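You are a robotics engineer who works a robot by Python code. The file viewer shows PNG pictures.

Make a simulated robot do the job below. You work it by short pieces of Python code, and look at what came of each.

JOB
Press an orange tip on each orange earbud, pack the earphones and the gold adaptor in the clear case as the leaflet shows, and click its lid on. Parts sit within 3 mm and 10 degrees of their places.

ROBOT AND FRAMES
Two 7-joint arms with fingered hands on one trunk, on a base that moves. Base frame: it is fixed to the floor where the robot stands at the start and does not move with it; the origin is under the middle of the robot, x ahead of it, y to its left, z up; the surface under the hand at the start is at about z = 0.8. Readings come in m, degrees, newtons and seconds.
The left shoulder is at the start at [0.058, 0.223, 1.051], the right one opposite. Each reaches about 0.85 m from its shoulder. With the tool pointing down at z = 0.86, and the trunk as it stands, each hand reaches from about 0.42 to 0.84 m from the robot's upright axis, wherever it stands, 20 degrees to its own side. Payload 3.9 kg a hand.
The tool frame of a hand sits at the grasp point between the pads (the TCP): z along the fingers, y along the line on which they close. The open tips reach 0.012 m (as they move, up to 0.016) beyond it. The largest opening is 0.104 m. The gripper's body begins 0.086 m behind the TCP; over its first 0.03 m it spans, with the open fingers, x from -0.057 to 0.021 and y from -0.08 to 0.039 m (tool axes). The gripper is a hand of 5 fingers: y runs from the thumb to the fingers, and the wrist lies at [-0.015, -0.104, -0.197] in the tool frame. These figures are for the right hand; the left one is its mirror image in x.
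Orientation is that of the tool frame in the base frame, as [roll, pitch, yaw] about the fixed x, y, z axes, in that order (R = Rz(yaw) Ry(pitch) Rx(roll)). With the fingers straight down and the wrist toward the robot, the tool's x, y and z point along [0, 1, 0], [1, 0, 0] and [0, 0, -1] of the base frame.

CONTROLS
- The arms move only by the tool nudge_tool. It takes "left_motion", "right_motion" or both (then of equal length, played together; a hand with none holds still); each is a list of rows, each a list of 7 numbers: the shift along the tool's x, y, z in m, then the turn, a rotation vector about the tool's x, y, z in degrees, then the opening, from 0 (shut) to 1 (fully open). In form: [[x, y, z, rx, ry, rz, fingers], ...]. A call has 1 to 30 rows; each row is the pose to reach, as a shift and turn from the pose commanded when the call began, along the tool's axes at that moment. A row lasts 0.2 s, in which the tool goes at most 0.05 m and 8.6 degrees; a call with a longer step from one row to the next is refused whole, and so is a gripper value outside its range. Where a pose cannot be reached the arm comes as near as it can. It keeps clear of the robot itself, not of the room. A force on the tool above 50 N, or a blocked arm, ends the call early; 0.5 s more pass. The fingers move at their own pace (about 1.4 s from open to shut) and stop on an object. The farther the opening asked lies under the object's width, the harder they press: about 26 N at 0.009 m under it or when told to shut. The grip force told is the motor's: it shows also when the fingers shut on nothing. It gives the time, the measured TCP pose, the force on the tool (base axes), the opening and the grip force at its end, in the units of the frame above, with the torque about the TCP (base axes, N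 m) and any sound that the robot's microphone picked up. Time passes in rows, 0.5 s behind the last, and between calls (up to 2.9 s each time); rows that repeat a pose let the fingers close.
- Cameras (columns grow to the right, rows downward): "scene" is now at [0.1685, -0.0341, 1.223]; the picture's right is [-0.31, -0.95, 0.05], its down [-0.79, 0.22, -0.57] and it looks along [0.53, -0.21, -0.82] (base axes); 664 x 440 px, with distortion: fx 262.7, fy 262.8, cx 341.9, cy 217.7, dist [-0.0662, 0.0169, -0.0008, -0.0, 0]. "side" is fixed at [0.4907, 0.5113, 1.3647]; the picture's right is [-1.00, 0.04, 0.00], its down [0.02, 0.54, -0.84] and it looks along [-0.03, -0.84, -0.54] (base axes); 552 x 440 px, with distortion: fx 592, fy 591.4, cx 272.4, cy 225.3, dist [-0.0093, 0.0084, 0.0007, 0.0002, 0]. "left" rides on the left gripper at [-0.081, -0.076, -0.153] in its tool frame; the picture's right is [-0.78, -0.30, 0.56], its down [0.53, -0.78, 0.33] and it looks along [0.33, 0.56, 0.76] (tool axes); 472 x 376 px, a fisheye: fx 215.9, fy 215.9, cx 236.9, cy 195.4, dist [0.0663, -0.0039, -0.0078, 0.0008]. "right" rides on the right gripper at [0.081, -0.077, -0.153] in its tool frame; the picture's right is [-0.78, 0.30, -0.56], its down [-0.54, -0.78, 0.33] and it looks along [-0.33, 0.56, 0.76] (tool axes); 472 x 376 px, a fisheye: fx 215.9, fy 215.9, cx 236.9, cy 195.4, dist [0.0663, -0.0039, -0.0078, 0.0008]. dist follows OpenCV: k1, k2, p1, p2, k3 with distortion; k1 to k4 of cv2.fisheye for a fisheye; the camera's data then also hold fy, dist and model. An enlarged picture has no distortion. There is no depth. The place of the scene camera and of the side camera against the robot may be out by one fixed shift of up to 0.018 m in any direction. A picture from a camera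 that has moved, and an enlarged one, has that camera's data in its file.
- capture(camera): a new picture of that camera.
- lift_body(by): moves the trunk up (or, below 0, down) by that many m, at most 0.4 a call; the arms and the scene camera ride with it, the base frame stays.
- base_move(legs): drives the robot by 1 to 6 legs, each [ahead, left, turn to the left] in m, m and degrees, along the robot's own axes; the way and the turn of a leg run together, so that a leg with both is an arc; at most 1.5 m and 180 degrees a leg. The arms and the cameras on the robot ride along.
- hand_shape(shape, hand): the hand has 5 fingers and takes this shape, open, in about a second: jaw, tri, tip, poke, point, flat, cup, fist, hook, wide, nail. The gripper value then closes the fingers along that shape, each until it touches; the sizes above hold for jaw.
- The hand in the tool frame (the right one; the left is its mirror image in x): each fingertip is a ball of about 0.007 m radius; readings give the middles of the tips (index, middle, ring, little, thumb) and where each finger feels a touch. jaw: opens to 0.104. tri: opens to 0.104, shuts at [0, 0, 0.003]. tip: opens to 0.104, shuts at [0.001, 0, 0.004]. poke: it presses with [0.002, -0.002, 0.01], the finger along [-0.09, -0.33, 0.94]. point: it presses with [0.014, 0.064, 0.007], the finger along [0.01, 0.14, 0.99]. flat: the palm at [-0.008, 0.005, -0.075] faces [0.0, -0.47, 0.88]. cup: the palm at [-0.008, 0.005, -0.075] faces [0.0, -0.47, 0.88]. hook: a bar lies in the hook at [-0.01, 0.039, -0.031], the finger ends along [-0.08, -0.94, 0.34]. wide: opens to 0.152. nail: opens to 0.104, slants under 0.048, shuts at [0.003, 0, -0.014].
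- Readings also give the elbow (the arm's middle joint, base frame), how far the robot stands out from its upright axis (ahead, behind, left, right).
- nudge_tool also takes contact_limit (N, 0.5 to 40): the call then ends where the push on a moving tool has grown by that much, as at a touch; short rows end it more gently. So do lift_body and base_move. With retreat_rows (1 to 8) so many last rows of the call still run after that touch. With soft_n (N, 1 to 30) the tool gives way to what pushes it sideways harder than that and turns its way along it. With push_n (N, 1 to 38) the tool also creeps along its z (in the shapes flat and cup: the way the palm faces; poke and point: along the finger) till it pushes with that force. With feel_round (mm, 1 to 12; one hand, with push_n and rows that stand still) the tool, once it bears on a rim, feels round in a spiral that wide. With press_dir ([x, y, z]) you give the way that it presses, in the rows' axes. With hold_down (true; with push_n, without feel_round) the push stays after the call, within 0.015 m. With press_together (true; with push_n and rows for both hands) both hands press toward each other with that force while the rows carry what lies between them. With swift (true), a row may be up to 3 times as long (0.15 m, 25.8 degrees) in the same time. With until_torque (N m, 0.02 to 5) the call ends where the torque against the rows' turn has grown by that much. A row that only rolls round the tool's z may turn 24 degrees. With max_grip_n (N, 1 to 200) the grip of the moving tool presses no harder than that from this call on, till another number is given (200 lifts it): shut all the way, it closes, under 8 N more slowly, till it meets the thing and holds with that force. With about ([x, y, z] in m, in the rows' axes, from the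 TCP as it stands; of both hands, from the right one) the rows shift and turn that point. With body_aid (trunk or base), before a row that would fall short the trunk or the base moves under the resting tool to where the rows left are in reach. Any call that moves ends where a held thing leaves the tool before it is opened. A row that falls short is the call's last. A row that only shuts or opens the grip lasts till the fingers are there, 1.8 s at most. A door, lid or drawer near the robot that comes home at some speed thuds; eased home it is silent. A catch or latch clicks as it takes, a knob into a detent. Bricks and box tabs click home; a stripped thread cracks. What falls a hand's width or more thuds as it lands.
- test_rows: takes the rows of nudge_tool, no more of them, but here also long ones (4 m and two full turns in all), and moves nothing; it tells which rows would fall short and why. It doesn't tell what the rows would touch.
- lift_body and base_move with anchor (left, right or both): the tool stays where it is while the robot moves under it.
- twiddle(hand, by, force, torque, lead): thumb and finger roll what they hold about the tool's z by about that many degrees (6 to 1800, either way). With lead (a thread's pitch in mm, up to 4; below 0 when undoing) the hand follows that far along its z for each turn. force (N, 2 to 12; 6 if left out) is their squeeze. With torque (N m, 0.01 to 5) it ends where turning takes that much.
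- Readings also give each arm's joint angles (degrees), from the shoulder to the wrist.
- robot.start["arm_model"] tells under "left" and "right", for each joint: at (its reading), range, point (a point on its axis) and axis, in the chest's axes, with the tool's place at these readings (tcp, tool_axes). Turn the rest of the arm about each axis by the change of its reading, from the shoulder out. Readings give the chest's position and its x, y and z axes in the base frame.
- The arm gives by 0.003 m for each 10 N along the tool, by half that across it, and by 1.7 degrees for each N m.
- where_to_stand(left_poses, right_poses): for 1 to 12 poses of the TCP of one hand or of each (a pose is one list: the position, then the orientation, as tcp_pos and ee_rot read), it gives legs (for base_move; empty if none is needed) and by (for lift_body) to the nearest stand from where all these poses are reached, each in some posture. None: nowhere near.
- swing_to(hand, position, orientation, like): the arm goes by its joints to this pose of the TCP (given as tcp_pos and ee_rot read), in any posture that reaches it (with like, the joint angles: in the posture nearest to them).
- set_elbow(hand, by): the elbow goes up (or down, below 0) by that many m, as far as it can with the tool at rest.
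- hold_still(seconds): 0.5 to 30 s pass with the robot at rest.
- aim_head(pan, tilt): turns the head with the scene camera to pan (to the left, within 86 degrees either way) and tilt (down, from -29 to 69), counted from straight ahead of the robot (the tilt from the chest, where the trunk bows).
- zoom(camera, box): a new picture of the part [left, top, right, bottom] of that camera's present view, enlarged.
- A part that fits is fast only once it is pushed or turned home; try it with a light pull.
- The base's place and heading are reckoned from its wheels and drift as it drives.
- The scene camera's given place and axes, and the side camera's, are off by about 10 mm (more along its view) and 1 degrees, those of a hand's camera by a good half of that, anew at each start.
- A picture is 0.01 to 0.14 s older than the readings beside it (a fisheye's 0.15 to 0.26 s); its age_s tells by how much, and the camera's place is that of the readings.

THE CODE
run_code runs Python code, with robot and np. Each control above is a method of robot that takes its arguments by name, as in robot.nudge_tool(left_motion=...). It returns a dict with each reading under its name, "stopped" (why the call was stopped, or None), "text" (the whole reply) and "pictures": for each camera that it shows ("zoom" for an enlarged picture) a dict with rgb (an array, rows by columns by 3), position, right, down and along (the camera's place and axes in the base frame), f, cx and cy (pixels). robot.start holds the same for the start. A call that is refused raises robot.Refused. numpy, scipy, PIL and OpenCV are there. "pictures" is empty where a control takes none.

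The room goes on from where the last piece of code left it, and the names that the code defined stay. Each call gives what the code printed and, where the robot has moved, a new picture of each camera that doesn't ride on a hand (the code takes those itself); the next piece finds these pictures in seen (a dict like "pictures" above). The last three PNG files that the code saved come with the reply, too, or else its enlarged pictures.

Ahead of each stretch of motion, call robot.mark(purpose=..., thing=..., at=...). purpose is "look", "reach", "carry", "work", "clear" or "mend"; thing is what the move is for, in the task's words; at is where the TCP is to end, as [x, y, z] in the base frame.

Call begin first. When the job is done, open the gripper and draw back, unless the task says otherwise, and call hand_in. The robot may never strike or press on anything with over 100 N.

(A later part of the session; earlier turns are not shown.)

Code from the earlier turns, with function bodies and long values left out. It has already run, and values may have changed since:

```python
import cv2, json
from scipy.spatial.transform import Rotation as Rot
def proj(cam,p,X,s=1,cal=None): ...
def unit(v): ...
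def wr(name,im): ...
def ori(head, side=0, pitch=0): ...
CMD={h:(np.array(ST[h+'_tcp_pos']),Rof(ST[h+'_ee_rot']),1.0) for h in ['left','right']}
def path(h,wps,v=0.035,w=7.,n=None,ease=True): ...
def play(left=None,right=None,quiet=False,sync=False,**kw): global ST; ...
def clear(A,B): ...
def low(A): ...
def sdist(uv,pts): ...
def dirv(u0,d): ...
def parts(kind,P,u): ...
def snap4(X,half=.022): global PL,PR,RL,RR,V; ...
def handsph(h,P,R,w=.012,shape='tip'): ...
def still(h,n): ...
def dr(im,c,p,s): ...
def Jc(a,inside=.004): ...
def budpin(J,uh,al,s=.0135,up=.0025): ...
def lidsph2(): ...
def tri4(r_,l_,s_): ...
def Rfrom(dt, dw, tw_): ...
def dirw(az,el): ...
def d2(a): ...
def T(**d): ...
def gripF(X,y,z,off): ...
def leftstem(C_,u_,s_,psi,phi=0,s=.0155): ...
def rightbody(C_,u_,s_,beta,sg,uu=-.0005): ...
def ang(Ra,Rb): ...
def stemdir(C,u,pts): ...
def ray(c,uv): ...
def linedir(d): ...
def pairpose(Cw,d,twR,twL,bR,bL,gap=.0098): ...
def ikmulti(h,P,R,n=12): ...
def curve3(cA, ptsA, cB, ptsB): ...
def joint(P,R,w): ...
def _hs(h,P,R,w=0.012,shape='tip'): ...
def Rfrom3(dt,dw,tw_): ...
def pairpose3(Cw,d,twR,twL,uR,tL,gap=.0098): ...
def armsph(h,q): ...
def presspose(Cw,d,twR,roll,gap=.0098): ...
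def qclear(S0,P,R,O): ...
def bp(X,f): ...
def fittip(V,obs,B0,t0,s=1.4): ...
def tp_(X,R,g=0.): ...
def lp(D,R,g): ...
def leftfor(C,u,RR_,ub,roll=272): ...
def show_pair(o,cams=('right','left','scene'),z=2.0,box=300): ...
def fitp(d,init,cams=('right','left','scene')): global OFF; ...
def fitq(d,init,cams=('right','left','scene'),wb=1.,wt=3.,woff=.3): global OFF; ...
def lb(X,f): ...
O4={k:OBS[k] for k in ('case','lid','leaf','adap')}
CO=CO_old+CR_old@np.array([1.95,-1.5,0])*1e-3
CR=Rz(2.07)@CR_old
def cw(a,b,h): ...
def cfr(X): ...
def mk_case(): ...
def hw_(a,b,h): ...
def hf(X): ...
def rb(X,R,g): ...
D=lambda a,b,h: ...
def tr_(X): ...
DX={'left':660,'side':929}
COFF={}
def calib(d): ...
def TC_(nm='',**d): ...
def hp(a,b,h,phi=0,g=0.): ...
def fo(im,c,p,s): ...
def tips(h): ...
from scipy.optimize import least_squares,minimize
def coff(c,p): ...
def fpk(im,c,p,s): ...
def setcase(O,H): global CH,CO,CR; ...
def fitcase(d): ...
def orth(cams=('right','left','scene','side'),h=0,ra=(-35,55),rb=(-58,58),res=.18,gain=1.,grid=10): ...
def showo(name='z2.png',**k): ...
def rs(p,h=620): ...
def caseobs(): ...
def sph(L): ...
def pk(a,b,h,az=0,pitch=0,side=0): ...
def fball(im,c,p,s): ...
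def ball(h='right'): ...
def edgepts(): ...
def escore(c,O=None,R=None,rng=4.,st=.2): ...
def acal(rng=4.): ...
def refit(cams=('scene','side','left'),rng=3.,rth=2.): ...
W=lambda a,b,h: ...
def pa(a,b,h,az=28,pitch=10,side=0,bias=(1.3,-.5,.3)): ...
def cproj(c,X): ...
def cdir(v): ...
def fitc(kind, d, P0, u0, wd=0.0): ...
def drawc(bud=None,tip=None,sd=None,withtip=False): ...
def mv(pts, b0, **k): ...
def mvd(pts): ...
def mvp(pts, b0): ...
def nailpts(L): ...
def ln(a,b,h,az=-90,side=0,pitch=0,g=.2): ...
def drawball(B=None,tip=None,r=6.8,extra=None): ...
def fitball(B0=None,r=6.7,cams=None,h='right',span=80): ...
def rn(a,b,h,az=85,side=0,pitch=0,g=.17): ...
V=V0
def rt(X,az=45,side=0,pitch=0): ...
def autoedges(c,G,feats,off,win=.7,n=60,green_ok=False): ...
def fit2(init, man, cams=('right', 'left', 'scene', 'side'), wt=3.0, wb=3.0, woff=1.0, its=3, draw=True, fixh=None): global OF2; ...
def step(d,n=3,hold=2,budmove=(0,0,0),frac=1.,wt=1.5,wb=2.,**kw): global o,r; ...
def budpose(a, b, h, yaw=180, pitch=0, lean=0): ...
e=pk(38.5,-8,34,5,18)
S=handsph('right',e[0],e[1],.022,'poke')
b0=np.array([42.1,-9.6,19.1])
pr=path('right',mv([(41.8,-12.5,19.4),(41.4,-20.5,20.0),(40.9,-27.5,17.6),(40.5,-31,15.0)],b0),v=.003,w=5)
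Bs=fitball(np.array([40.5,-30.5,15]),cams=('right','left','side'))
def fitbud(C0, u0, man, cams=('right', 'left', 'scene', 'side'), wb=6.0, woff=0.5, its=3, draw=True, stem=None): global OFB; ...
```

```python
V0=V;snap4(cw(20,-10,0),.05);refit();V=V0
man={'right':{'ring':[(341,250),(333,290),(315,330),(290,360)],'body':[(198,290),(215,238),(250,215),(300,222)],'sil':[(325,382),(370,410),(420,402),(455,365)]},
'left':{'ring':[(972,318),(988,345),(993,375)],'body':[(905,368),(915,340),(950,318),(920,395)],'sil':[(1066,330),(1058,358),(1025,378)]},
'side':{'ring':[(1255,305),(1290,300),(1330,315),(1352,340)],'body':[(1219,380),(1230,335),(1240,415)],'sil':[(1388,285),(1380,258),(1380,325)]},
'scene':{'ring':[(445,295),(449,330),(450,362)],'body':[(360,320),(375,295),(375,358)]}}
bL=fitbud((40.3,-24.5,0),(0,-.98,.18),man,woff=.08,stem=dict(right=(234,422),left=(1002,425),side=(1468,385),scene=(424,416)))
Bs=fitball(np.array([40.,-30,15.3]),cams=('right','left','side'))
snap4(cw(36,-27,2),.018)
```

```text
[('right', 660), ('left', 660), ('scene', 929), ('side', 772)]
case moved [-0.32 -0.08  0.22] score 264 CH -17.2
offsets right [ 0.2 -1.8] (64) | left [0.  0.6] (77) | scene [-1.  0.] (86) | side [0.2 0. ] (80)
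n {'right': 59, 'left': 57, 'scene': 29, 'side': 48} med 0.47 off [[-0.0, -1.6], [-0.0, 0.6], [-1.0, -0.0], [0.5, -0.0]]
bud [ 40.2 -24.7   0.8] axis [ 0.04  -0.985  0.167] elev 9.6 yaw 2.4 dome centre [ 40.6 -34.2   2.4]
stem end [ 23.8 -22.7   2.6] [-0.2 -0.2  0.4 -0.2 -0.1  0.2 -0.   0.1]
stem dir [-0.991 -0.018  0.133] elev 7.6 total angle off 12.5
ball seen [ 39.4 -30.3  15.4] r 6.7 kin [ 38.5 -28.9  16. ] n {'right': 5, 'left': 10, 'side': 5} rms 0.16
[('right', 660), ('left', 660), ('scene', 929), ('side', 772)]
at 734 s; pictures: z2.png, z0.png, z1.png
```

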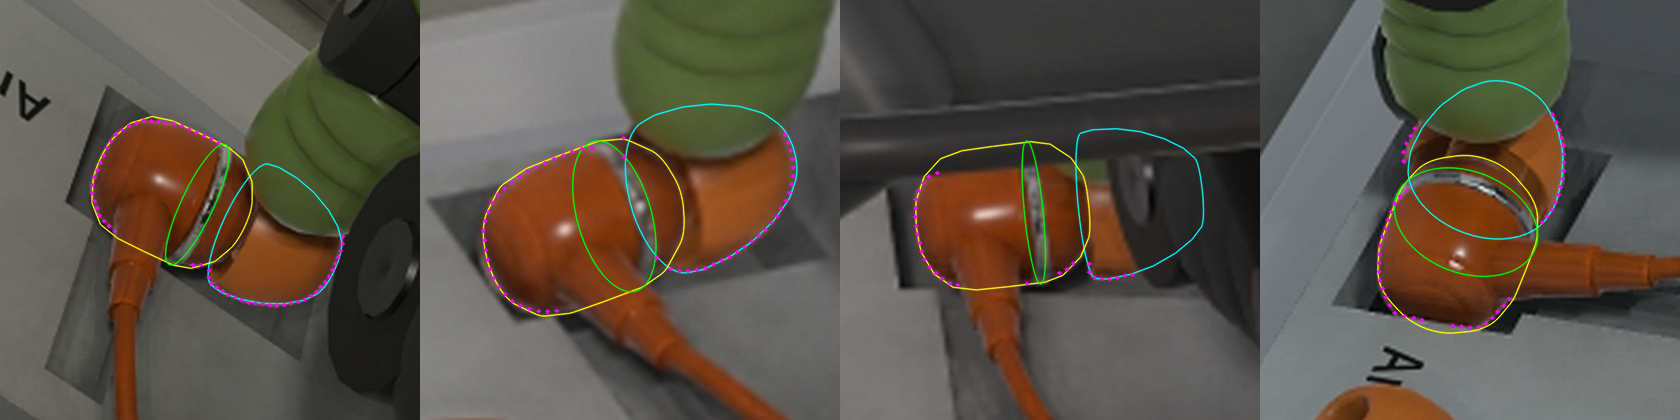

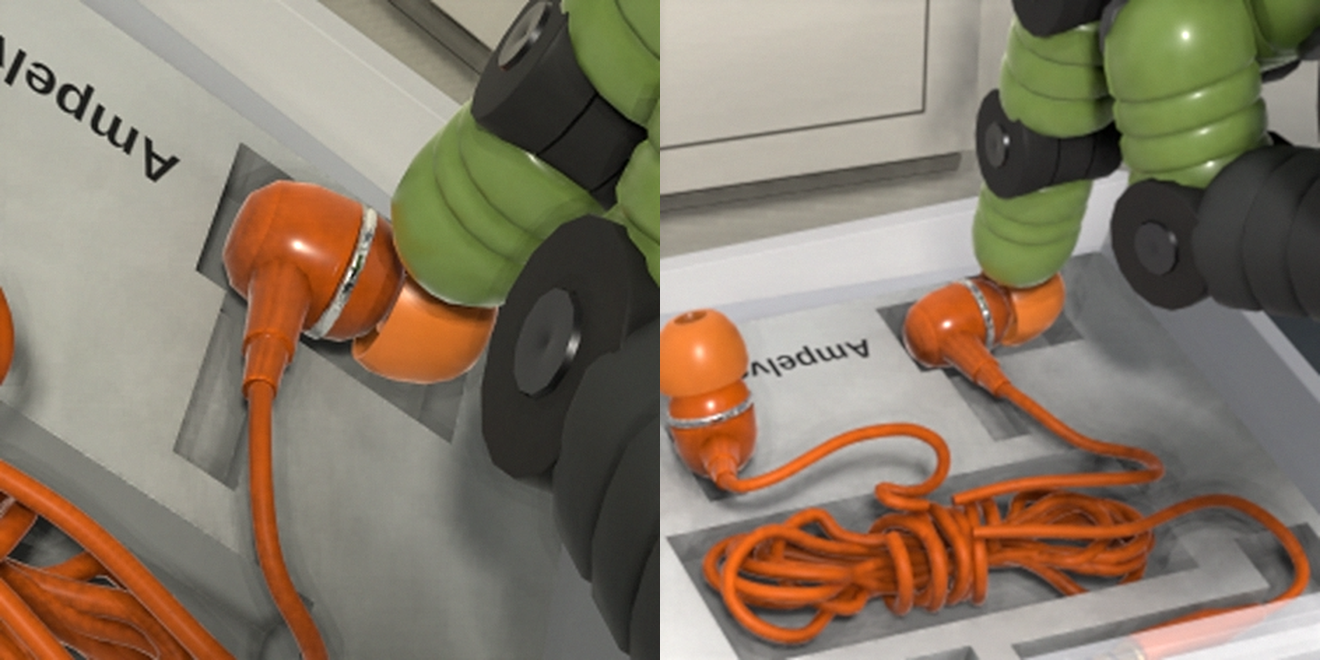

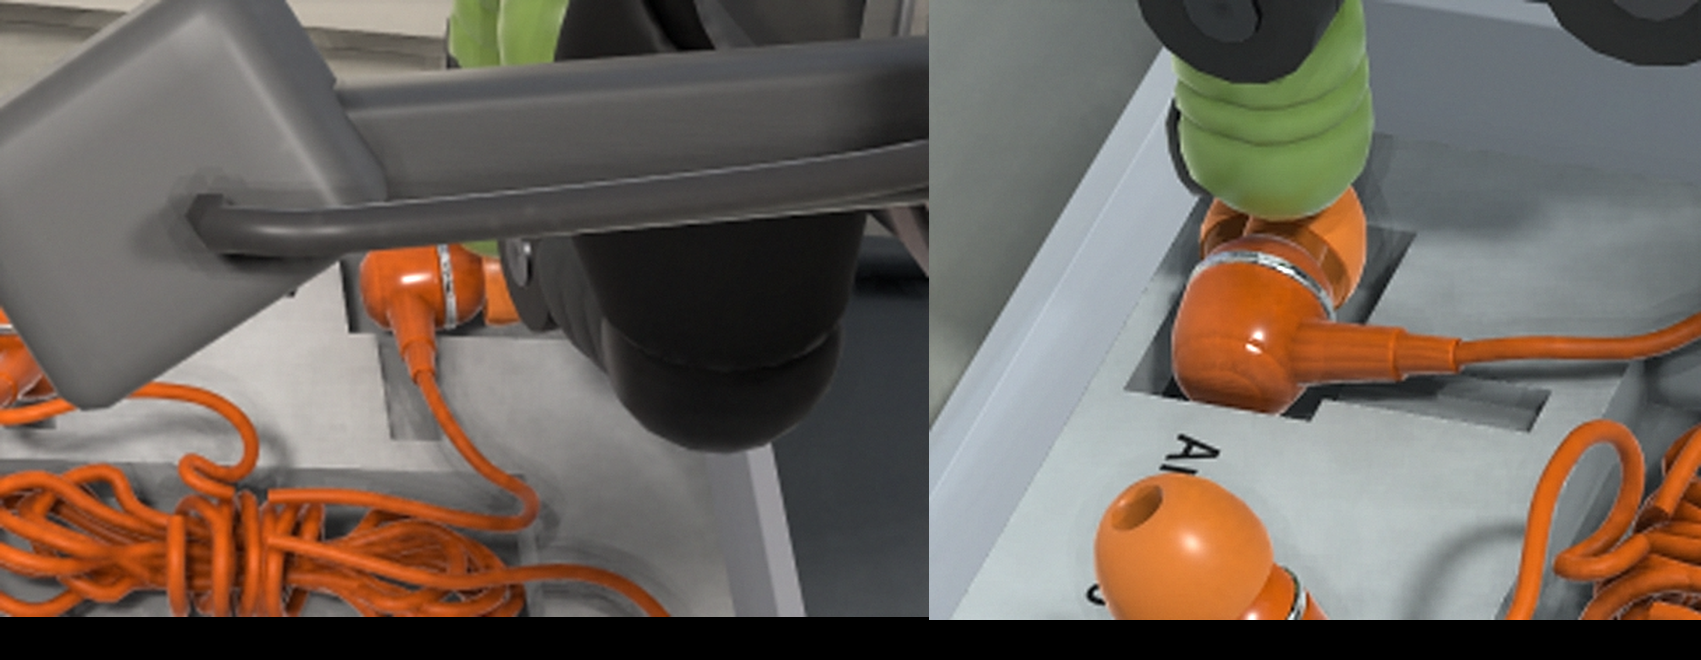

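```python
b0=np.array([39.6,-30.2,15.4])
pr=path('right',mv([(35,-30.8,17.2),(28,-31.5,14),(26.3,-31.3,9.0),(26.3,-28.5,8.6),(26.3,-25,8.5)],b0),v=.003,w=5)
robot.mark(purpose='work',thing="left earbud's stem, into its channel",at=pr[-1][0].tolist())
r=play(right=pr+[pr[-1]]*1,contact_limit=1.8)
snap4(cw(20,-10,0),.05);refit();snap4(cw(35,-26,3),.022);Bs=fitball(np.array([26.3,-25.5,8.5]),cams=('right','left','side'));drawball(Bs,r=6.6)
```

```text
right [ 0.5018 -0.2865  0.8312] [162.4  -0.2  77.5] dev mm [ 0.8  0.4 -1.3] deg 0.5 F [0.6, -0.6, 0.1] w 0.0 g 0.2
    q [ 103   69 -108  132   24  -72   92] idx [0.0018, 0.0015, 0.0031] th [0.0059, -0.0029, -0.0405]
  > right joints allow a turn about the tool's z of: [90.0, -50.0]
[('right', 660), ('left', 660), ('scene', 929), ('side', 772)]
case moved [ 0.01 -0.05 -0.02] score 212 CH -17.2
offsets right [ 0.2 -2. ] (49) | left [-0.4  0.8] (63) | scene [-1.  0.] (64) | side [0. 0.] (72)
[('right', 660), ('left', 660), ('scene', 929), ('side', 772)]
ball seen [ 25.  -25.    8.9] r 6.7 kin [ 25.  -24.4   8.8] n {'right': 0, 'left': 7, 'side': 7} rms 0.12
[('right', 660), ('left', 660), ('scene', 929), ('side', 772)]
at 737 s; pictures: scene, side, z0.png, z1.png
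```

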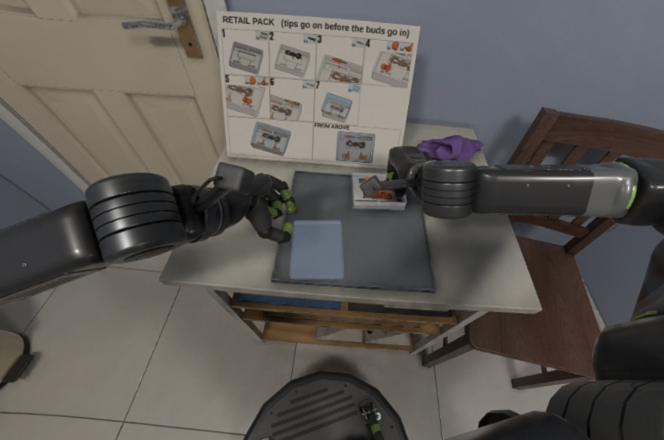

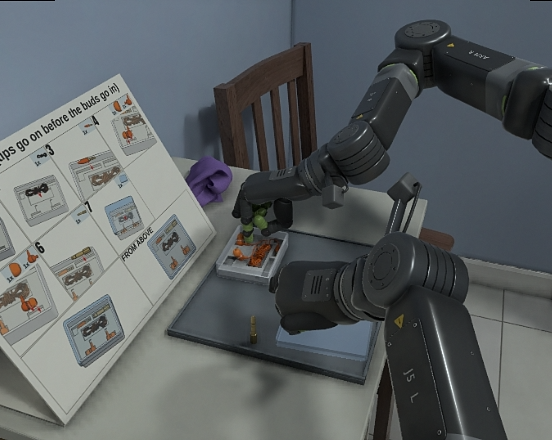

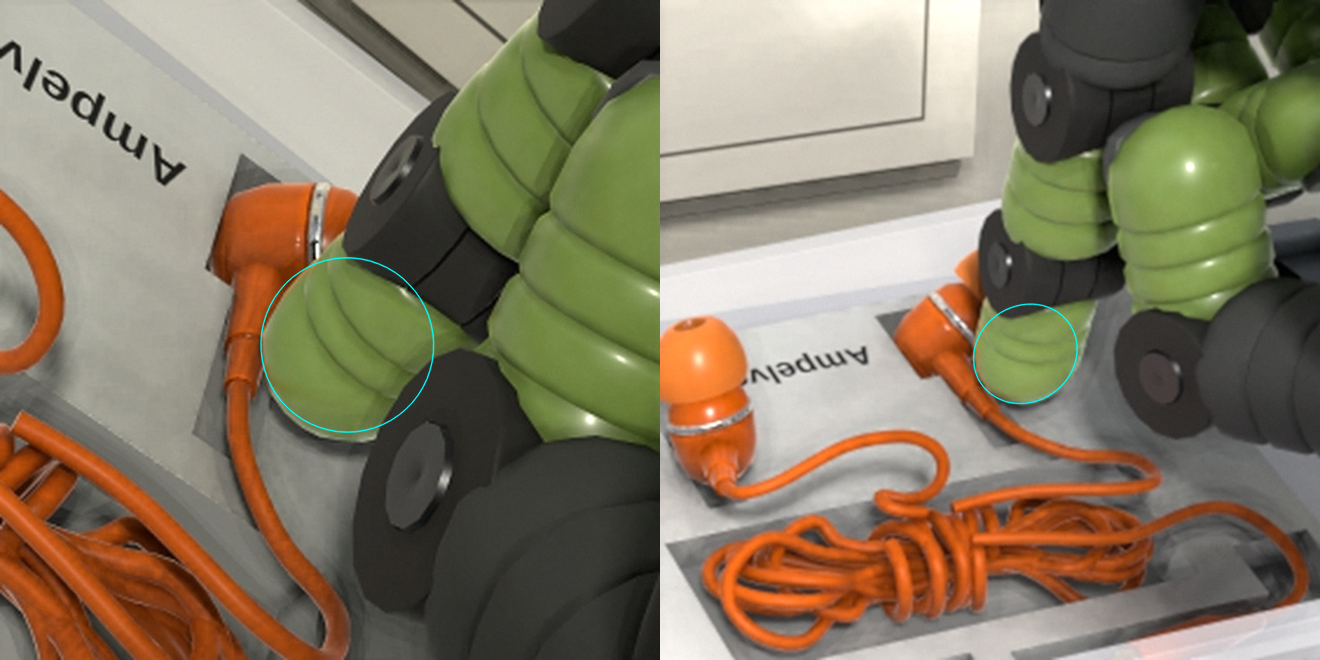

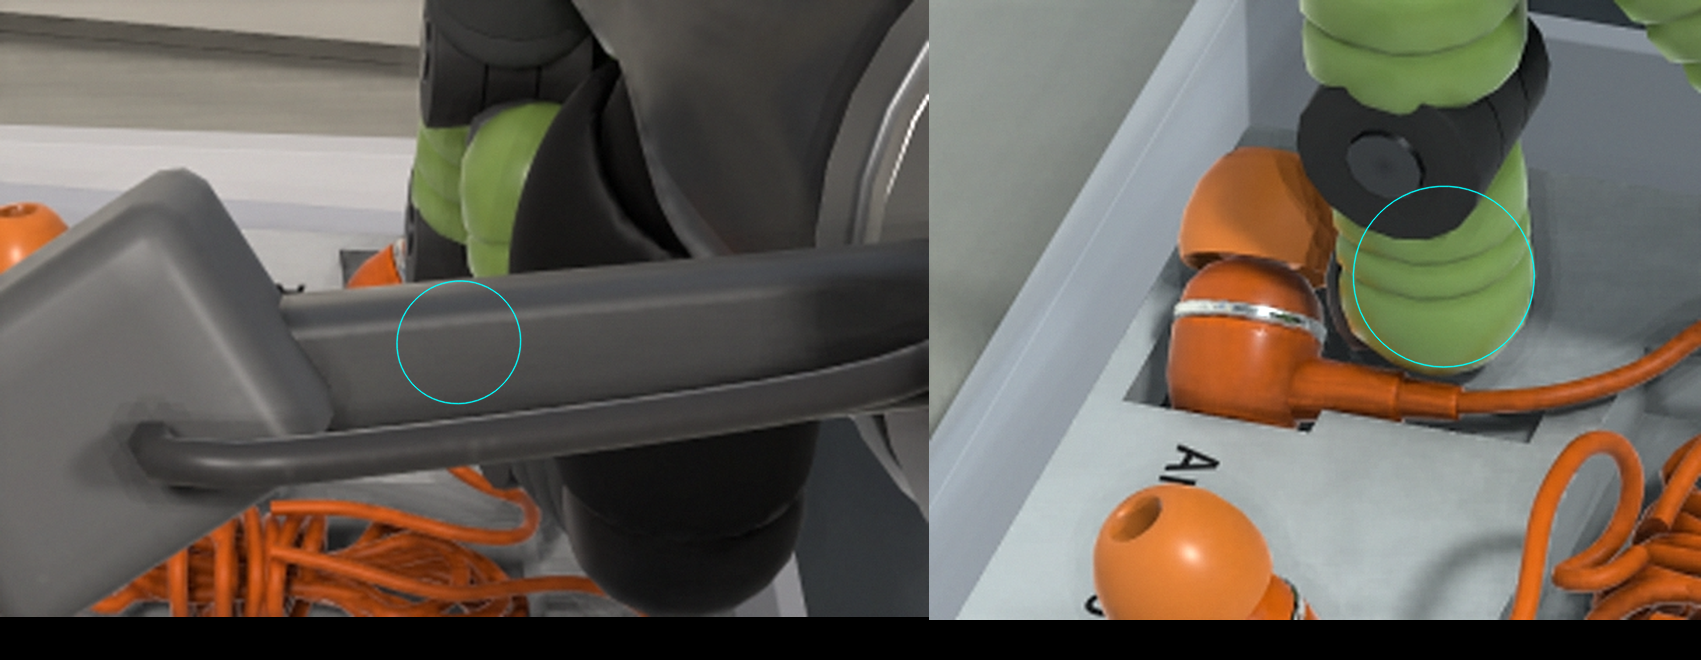

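```python
b0=np.array([25.5,-25.2,8.8])
pr=path('right',mv([(25,-25.7,12),(27,-27,20),(35,-28,24.5),(39.5,-28,24)],b0),v=.005,w=5)
robot.mark(purpose='work',thing='left earbud, laid over in its pocket',at=mv([(40,-35,13)],b0)[0][0].tolist())
r=play(right=pr+[pr[-1]]*2)
snap4(cw(20,-10,0),.05);refit();snap4(cw(38,-26,9),.024);Bs=fitball(np.array([40,-28,24]),cams=('right','left','side'));drawball(Bs,r=6.6)
```

```text
right [ 0.5131 -0.2944  0.8472] [162.5  -0.2  77.5] dev mm [-0.5 -0.6 -0.5] deg 0.6 F [-0.5, 0.5, 0.3] w 0.0 g 0.1
    q [ 104   70 -106  130   28  -70   89] idx [0.0018, 0.0015, 0.0031] th [0.0059, -0.0029, -0.0405]
  > left_mean force: [-0.36, -0.17, -0.07]
  > right_mean force: [-0.08, 0.03, -0.18]
  > right joints allow a turn about the tool's z of: [90.0, -240.0]
[('right', 660), ('left', 660), ('scene', 929), ('side', 772)]
case moved [-0.07  0.   -0.07] score 268 CH -17.2
offsets right [0.8 0.2] (53) | left [0.2 0.6] (79) | scene [-1.2 -0.2] (89) | side [0.2 0. ] (84)
[('right', 660), ('left', 660), ('scene', 929), ('side', 772)]
ball seen [ 39.7 -29.2  23.2] r 6.7 kin [ 37.  -28.8  24.2] n {'right': 10, 'left': 16, 'side': 13} rms 0.10
[('right', 660), ('left', 660), ('scene', 929), ('side', 772)]
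at 739 s; pictures: scene, side, z0.png, z1.png
```

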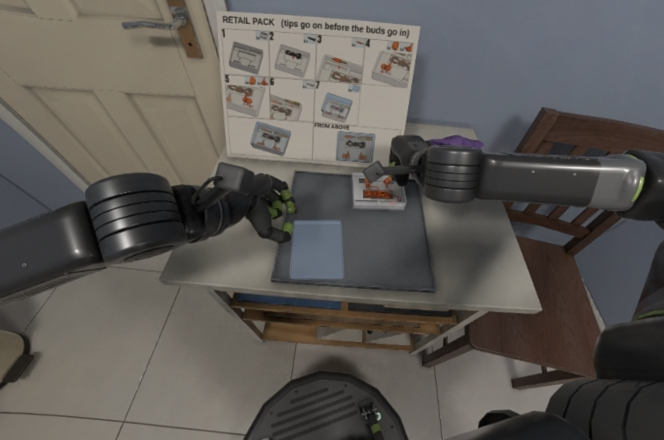

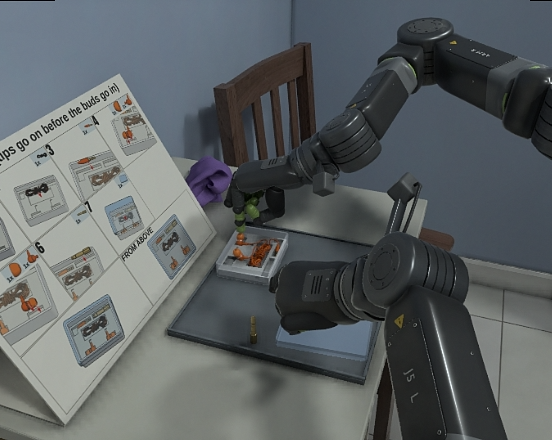

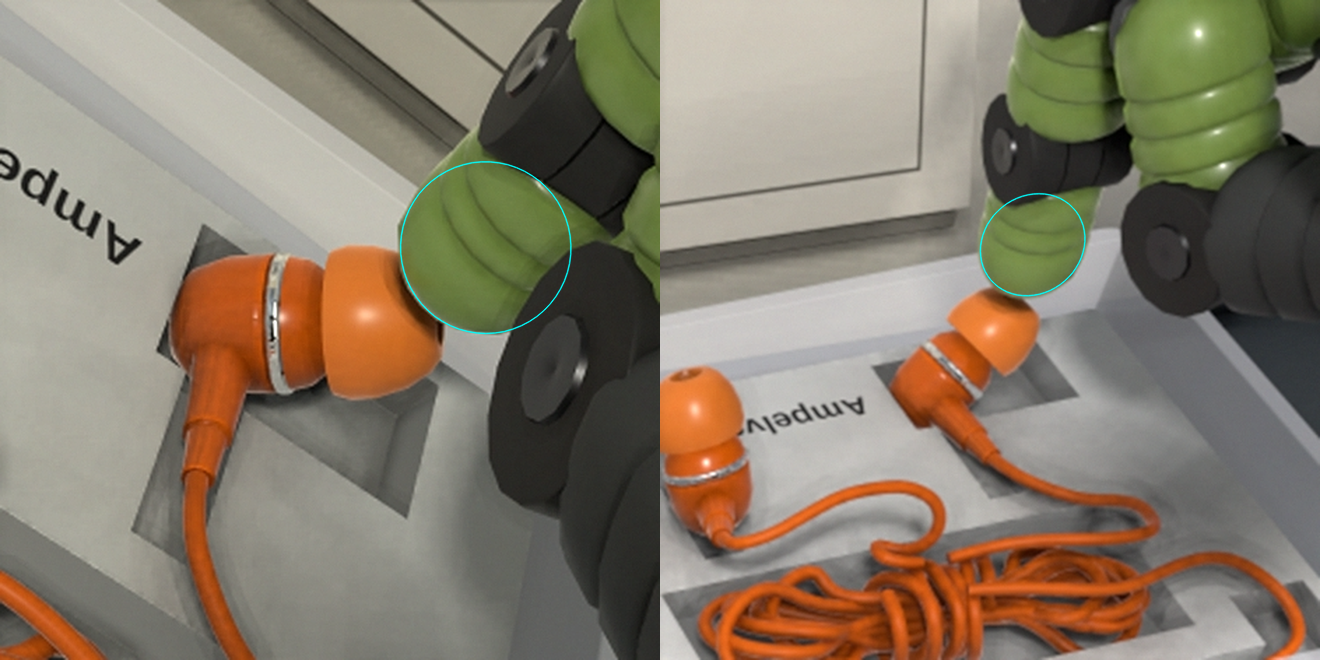

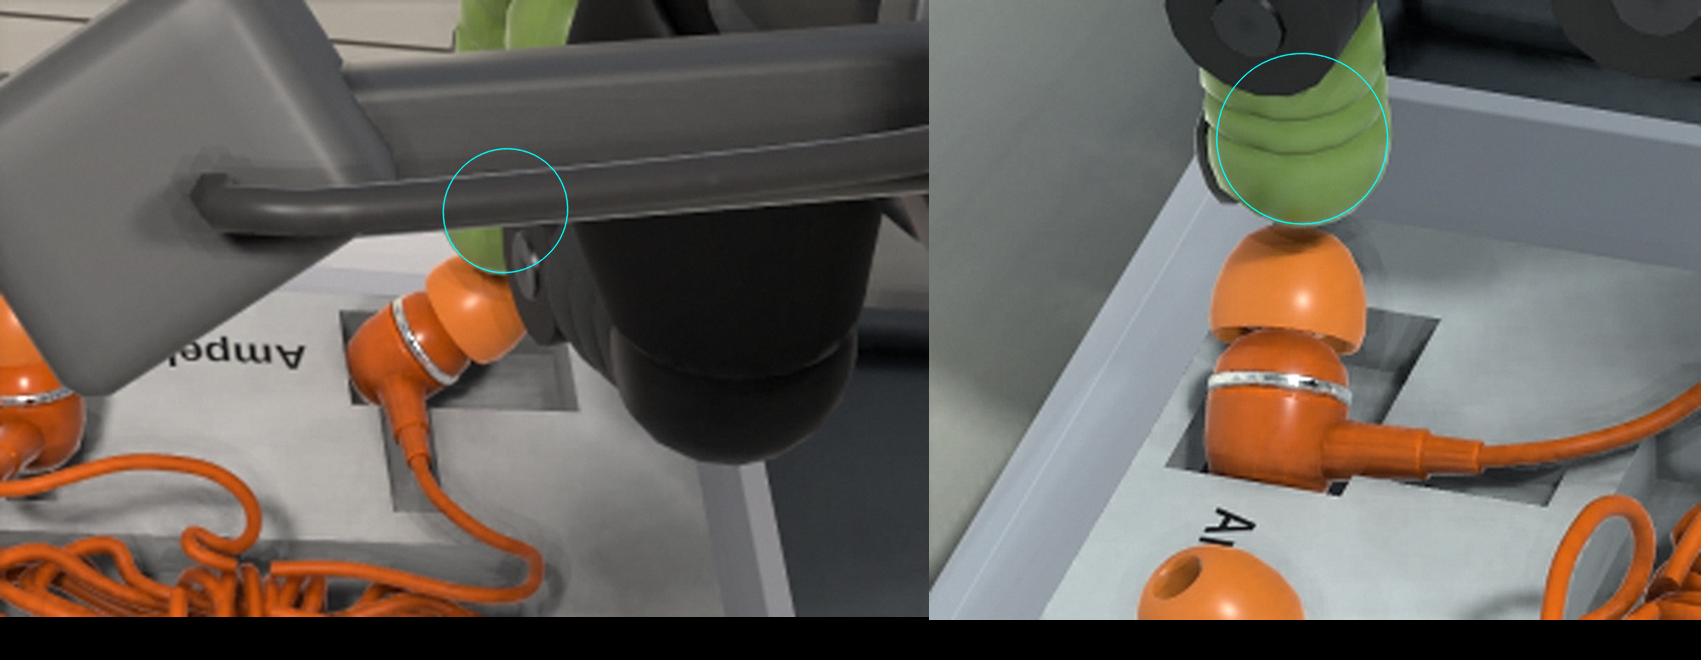

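```python
bL=fitbud((40.3,-22.3,0.5),(0.05,-.67,.74),{'right':{'ring':[(281,258),(272,300),(274,350),(285,390)]},'left':{'ring':[(930,345),(955,370),(978,395)]},'side':{'ring':[(1212,381),(1270,379),(1345,394)]},'scene':{'ring':[(397,305),(415,345),(450,380)]}},woff=.08,stem=dict(right=(198,474),left=(991,457),side=(1482,458),scene=(417,459)))
```

```text
n {'right': 68, 'left': 61, 'scene': 55, 'side': 56} med 0.77 off [[0.7, -0.5], [0.2, 0.1], [-1.2, -0.2], [0.2, 0.0]]
bud [ 40.5 -23.2   0.3] axis [ 0.093 -0.682  0.726] elev 46.5 yaw 7.8 dome centre [ 41.4 -29.8   7.4]
stem end [ 23.5 -21.9   1. ] [-0.2  0.   0.2 -0.3 -0.1  0.  -0.1  0.2]
stem dir [-0.992 -0.005  0.123] elev 7.0 total angle off 47.5
at 739 s; pictures: z2.png
```

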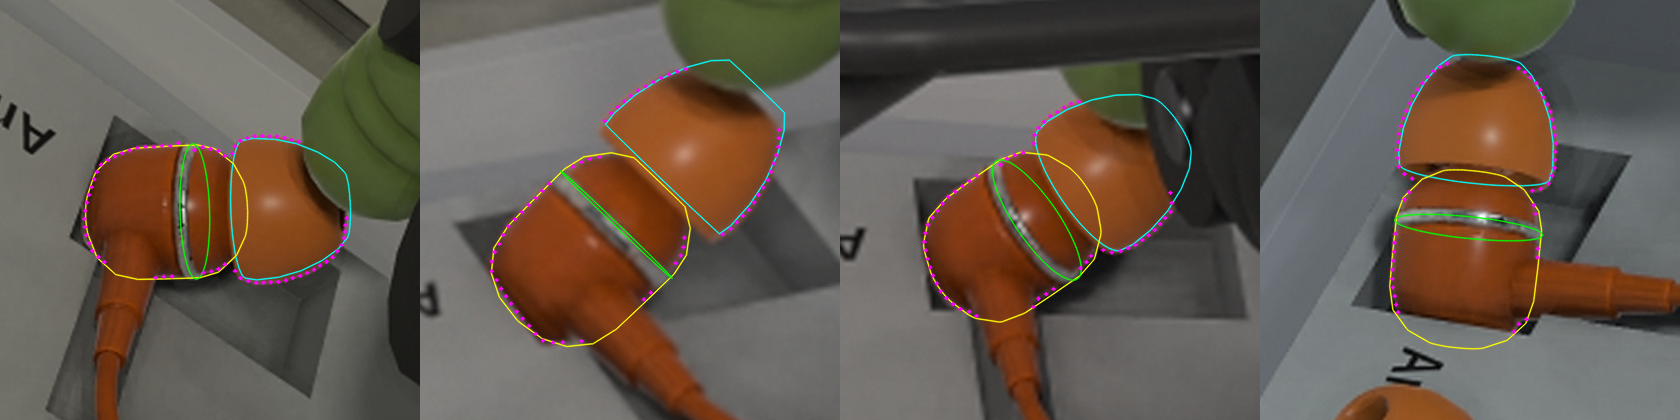

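```python
b0=np.array([39.7,-29.2,23.2])
pr=path('right',mv([(40.3,-29.6,20.4),(40.3,-33.9,16.6),(40.1,-36.6,13.2)],b0),v=.0022,w=5)
r=play(right=pr+[pr[-1]]*2,contact_limit=1.5)
snap4(cw(38,-28,4),.022);Bs=fitball(np.array([40,-36,13]),cams=('right','left','side'));drawball(Bs,r=6.6)
```

```text
right [ 0.5122 -0.3009  0.8363] [162.5  -0.1  77.5] dev mm [ 0.5  0.  -1.4] deg 0.5 F [0.3, 0.1, -0.1] w 0.0 g 0.0
    q [ 103   71 -107  130   26  -69   89] idx [0.0018, 0.0015, 0.0031] th [0.0059, -0.0029, -0.0405]
  > left_mean force: [0.0, -0.22, -0.27]
  > right_mean force: [-0.26, -0.77, 0.07]
  > right joints allow a turn about the tool's z of: [90.0, -50.0]
[('right', 660), ('left', 660), ('scene', 929), ('side', 772)]
ball seen [ 39.7 -34.7  14.3] r 6.7 kin [ 38.8 -34.5  12.8] n {'right': 3, 'left': 9, 'side': 9} rms 0.38
[('right', 660), ('left', 660), ('scene', 929), ('side', 772)]
at 741 s; pictures: scene, side, z0.png, z1.png
```

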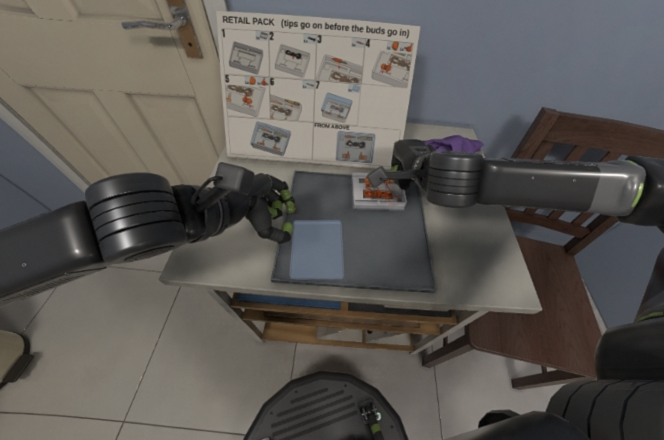

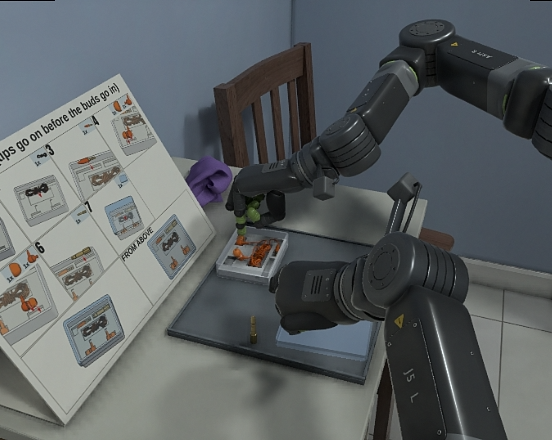

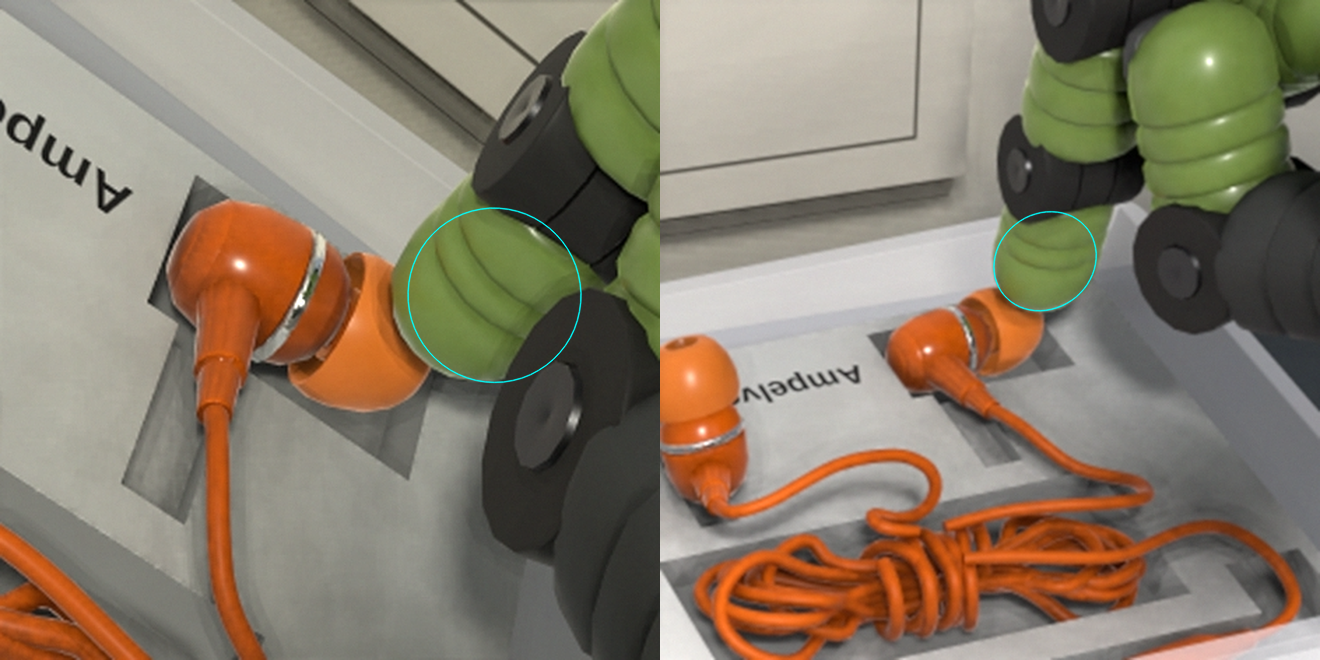

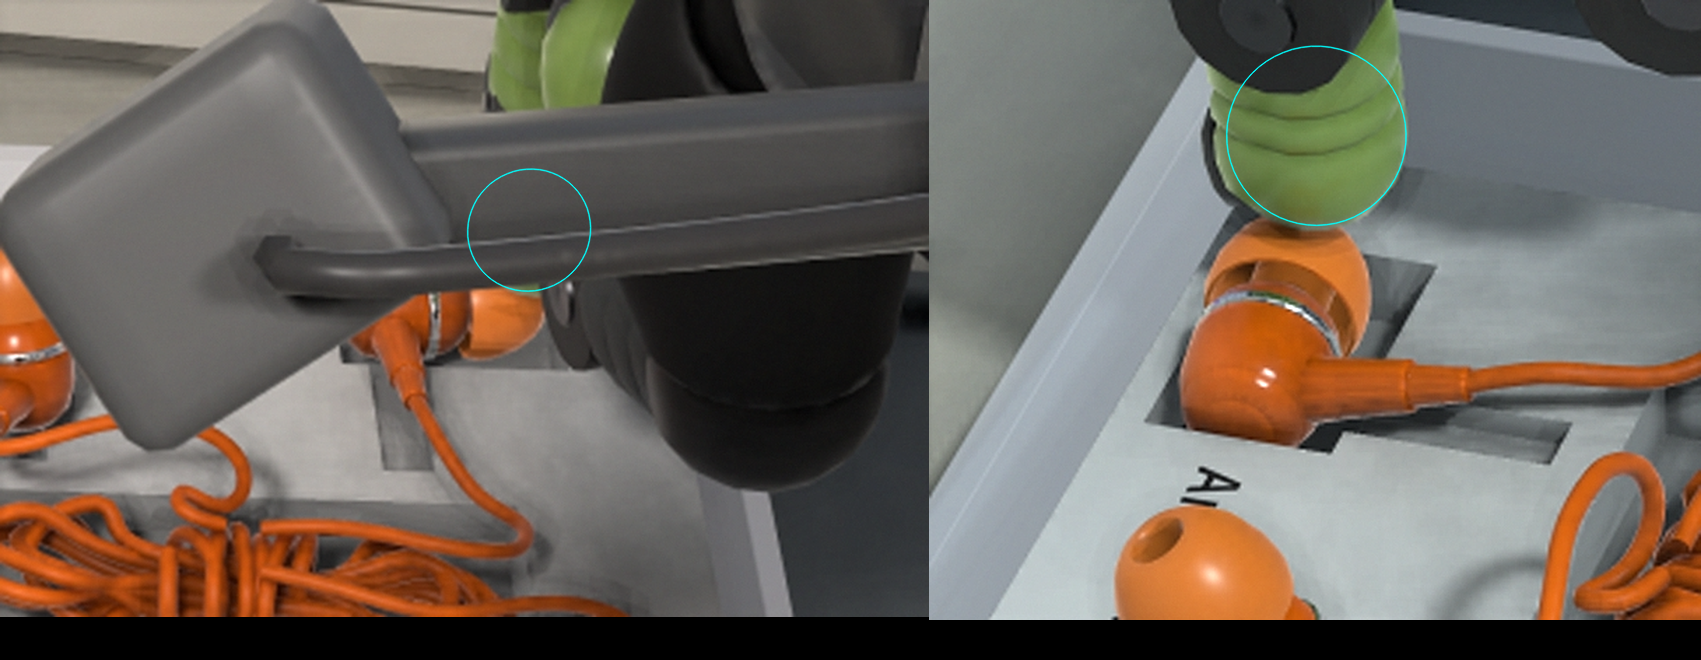

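```python
import inspect
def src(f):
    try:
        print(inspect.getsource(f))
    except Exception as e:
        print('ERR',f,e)
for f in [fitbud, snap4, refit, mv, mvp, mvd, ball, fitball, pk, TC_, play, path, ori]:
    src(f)
```

```text
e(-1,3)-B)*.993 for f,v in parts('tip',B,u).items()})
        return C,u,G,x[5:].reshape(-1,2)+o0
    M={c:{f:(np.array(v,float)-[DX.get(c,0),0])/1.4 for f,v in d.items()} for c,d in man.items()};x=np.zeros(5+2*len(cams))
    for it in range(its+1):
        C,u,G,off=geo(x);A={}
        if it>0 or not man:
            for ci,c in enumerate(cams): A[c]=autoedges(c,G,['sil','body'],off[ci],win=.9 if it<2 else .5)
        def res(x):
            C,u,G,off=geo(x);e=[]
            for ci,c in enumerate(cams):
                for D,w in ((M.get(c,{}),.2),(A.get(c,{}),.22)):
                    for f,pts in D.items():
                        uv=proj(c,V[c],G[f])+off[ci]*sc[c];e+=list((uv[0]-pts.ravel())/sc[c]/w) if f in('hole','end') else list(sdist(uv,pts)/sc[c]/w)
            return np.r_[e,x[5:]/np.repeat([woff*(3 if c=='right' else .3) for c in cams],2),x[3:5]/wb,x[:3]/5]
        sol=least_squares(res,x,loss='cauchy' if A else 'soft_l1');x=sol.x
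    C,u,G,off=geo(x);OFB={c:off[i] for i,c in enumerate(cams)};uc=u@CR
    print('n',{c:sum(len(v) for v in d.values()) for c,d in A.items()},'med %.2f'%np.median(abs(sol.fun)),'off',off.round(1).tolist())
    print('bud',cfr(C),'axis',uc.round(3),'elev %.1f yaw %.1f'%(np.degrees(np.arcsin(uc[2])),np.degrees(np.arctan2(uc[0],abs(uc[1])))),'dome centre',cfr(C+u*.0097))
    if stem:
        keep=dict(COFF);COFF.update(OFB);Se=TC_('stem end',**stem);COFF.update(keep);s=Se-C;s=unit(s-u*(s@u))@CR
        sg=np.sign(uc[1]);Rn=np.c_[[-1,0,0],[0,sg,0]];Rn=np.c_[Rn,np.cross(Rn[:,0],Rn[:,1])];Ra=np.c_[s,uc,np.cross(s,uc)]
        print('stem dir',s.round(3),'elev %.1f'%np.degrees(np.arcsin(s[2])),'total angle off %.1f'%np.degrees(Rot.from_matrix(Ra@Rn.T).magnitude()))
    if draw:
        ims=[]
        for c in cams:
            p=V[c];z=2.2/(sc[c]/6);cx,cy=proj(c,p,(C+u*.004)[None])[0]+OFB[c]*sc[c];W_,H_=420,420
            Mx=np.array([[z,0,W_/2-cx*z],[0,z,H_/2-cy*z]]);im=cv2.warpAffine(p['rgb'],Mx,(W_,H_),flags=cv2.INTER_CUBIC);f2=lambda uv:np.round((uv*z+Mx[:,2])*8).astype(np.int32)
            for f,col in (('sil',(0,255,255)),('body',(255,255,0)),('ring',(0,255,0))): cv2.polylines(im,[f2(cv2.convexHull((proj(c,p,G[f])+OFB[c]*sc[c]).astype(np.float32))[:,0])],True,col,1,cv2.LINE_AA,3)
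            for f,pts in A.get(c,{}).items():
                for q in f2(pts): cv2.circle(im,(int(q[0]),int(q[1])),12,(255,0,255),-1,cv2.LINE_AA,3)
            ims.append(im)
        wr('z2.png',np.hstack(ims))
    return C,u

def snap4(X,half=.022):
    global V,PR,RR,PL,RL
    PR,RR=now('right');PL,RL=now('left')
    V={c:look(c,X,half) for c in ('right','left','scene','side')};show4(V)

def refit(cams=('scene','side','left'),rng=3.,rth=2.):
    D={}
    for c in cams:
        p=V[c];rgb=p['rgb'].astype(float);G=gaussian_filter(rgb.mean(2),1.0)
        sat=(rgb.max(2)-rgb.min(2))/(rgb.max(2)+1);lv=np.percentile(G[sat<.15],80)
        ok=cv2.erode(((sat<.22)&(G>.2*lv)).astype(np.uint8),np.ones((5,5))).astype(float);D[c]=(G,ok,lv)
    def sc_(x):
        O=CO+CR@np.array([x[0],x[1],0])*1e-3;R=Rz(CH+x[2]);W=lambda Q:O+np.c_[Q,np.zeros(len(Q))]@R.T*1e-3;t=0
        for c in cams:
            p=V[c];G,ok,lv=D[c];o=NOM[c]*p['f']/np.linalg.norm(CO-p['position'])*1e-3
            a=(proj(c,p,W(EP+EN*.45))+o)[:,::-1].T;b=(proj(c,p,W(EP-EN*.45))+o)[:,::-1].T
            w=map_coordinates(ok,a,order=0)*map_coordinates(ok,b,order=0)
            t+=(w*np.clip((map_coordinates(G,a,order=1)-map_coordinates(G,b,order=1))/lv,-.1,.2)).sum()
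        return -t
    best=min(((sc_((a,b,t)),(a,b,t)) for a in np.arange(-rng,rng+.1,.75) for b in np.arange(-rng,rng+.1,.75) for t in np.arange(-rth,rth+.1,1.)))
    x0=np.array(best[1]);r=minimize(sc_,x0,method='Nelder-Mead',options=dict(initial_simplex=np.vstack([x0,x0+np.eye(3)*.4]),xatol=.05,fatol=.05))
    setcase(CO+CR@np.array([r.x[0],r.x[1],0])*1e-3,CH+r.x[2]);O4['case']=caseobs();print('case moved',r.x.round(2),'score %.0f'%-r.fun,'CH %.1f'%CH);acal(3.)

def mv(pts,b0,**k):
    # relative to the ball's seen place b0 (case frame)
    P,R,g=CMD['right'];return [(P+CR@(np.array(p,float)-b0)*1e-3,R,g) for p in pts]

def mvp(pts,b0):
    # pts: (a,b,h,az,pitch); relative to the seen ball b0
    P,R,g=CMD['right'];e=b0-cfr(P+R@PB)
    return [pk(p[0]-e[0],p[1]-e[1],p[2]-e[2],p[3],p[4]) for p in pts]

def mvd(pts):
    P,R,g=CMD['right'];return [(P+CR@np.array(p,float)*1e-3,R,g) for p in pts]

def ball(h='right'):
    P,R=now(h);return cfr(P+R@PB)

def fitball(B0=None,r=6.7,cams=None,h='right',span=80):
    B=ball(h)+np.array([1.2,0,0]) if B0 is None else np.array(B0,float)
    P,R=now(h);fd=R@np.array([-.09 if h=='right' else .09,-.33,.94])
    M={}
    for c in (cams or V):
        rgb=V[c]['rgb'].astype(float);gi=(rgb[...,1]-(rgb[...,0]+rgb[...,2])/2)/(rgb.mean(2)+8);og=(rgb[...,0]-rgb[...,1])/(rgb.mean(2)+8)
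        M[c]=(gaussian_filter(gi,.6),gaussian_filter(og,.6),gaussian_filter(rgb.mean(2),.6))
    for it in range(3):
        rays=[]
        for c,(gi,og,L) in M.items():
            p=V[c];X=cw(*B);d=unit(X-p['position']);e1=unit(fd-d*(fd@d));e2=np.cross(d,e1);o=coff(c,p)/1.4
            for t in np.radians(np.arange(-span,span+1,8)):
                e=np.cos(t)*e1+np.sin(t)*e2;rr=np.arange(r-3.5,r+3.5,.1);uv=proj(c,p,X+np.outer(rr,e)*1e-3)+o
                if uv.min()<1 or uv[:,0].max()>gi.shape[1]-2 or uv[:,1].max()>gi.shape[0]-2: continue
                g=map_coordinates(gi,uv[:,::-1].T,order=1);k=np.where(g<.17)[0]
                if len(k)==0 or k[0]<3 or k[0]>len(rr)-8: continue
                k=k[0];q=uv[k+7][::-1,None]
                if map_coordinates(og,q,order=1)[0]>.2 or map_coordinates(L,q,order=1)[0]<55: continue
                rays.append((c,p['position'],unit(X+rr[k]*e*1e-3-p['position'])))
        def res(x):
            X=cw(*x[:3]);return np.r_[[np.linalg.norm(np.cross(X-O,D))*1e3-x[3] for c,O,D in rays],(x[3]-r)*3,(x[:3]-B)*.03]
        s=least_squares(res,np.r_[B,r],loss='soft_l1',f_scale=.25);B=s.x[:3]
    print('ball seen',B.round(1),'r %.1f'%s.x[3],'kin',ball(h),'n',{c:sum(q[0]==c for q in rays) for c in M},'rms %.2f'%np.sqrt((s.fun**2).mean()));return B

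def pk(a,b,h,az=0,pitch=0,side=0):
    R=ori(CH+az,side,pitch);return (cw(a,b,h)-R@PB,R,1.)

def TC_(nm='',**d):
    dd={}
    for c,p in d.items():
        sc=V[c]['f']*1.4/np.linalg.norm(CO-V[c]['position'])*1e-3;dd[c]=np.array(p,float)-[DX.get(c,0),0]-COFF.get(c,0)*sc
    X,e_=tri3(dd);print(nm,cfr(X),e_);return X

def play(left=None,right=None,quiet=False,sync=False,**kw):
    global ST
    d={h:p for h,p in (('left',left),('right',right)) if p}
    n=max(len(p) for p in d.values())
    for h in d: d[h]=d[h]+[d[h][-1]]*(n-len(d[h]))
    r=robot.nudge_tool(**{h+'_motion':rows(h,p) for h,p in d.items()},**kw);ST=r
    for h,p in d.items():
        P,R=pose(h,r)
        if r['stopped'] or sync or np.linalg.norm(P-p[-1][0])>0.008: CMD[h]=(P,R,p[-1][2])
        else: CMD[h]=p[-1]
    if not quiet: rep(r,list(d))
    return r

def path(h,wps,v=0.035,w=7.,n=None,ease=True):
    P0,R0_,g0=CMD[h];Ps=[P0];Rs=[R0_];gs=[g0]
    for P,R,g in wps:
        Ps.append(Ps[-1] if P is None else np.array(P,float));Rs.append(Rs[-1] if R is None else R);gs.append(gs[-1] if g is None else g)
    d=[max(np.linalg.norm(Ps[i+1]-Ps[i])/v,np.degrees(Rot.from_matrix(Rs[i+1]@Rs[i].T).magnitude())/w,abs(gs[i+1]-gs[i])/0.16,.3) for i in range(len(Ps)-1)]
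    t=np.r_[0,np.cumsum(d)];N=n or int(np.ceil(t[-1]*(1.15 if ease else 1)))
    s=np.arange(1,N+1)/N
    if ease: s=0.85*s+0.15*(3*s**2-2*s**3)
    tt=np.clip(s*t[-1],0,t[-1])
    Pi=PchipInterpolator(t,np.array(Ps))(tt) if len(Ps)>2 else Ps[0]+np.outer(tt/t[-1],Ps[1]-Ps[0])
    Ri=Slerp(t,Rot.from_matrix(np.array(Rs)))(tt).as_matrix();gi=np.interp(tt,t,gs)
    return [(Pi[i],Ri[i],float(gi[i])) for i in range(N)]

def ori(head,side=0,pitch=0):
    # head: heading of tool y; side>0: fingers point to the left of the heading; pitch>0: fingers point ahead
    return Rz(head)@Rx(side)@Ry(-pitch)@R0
at 741 s; pictures: none, as the robot has not moved
```

```python
s=inspect.getsource(fitbud);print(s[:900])
snap4(cw(35,-27,3),.025)
print(ball())
```

```text
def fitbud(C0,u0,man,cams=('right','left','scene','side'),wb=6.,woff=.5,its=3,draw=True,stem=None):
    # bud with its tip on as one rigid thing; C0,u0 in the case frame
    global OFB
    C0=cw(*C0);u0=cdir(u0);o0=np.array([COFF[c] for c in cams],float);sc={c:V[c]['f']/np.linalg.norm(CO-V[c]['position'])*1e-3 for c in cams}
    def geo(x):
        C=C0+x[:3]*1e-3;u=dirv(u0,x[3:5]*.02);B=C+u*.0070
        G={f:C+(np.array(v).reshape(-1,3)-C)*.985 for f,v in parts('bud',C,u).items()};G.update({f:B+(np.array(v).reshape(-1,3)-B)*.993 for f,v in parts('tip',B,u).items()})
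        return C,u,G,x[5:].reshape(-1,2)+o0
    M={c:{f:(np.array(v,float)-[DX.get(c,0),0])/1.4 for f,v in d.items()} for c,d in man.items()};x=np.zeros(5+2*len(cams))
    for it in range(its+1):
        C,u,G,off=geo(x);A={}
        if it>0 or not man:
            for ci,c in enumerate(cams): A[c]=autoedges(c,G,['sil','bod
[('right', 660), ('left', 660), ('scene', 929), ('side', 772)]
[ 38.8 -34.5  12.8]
at 741 s; pictures: z0.png, z1.png
```

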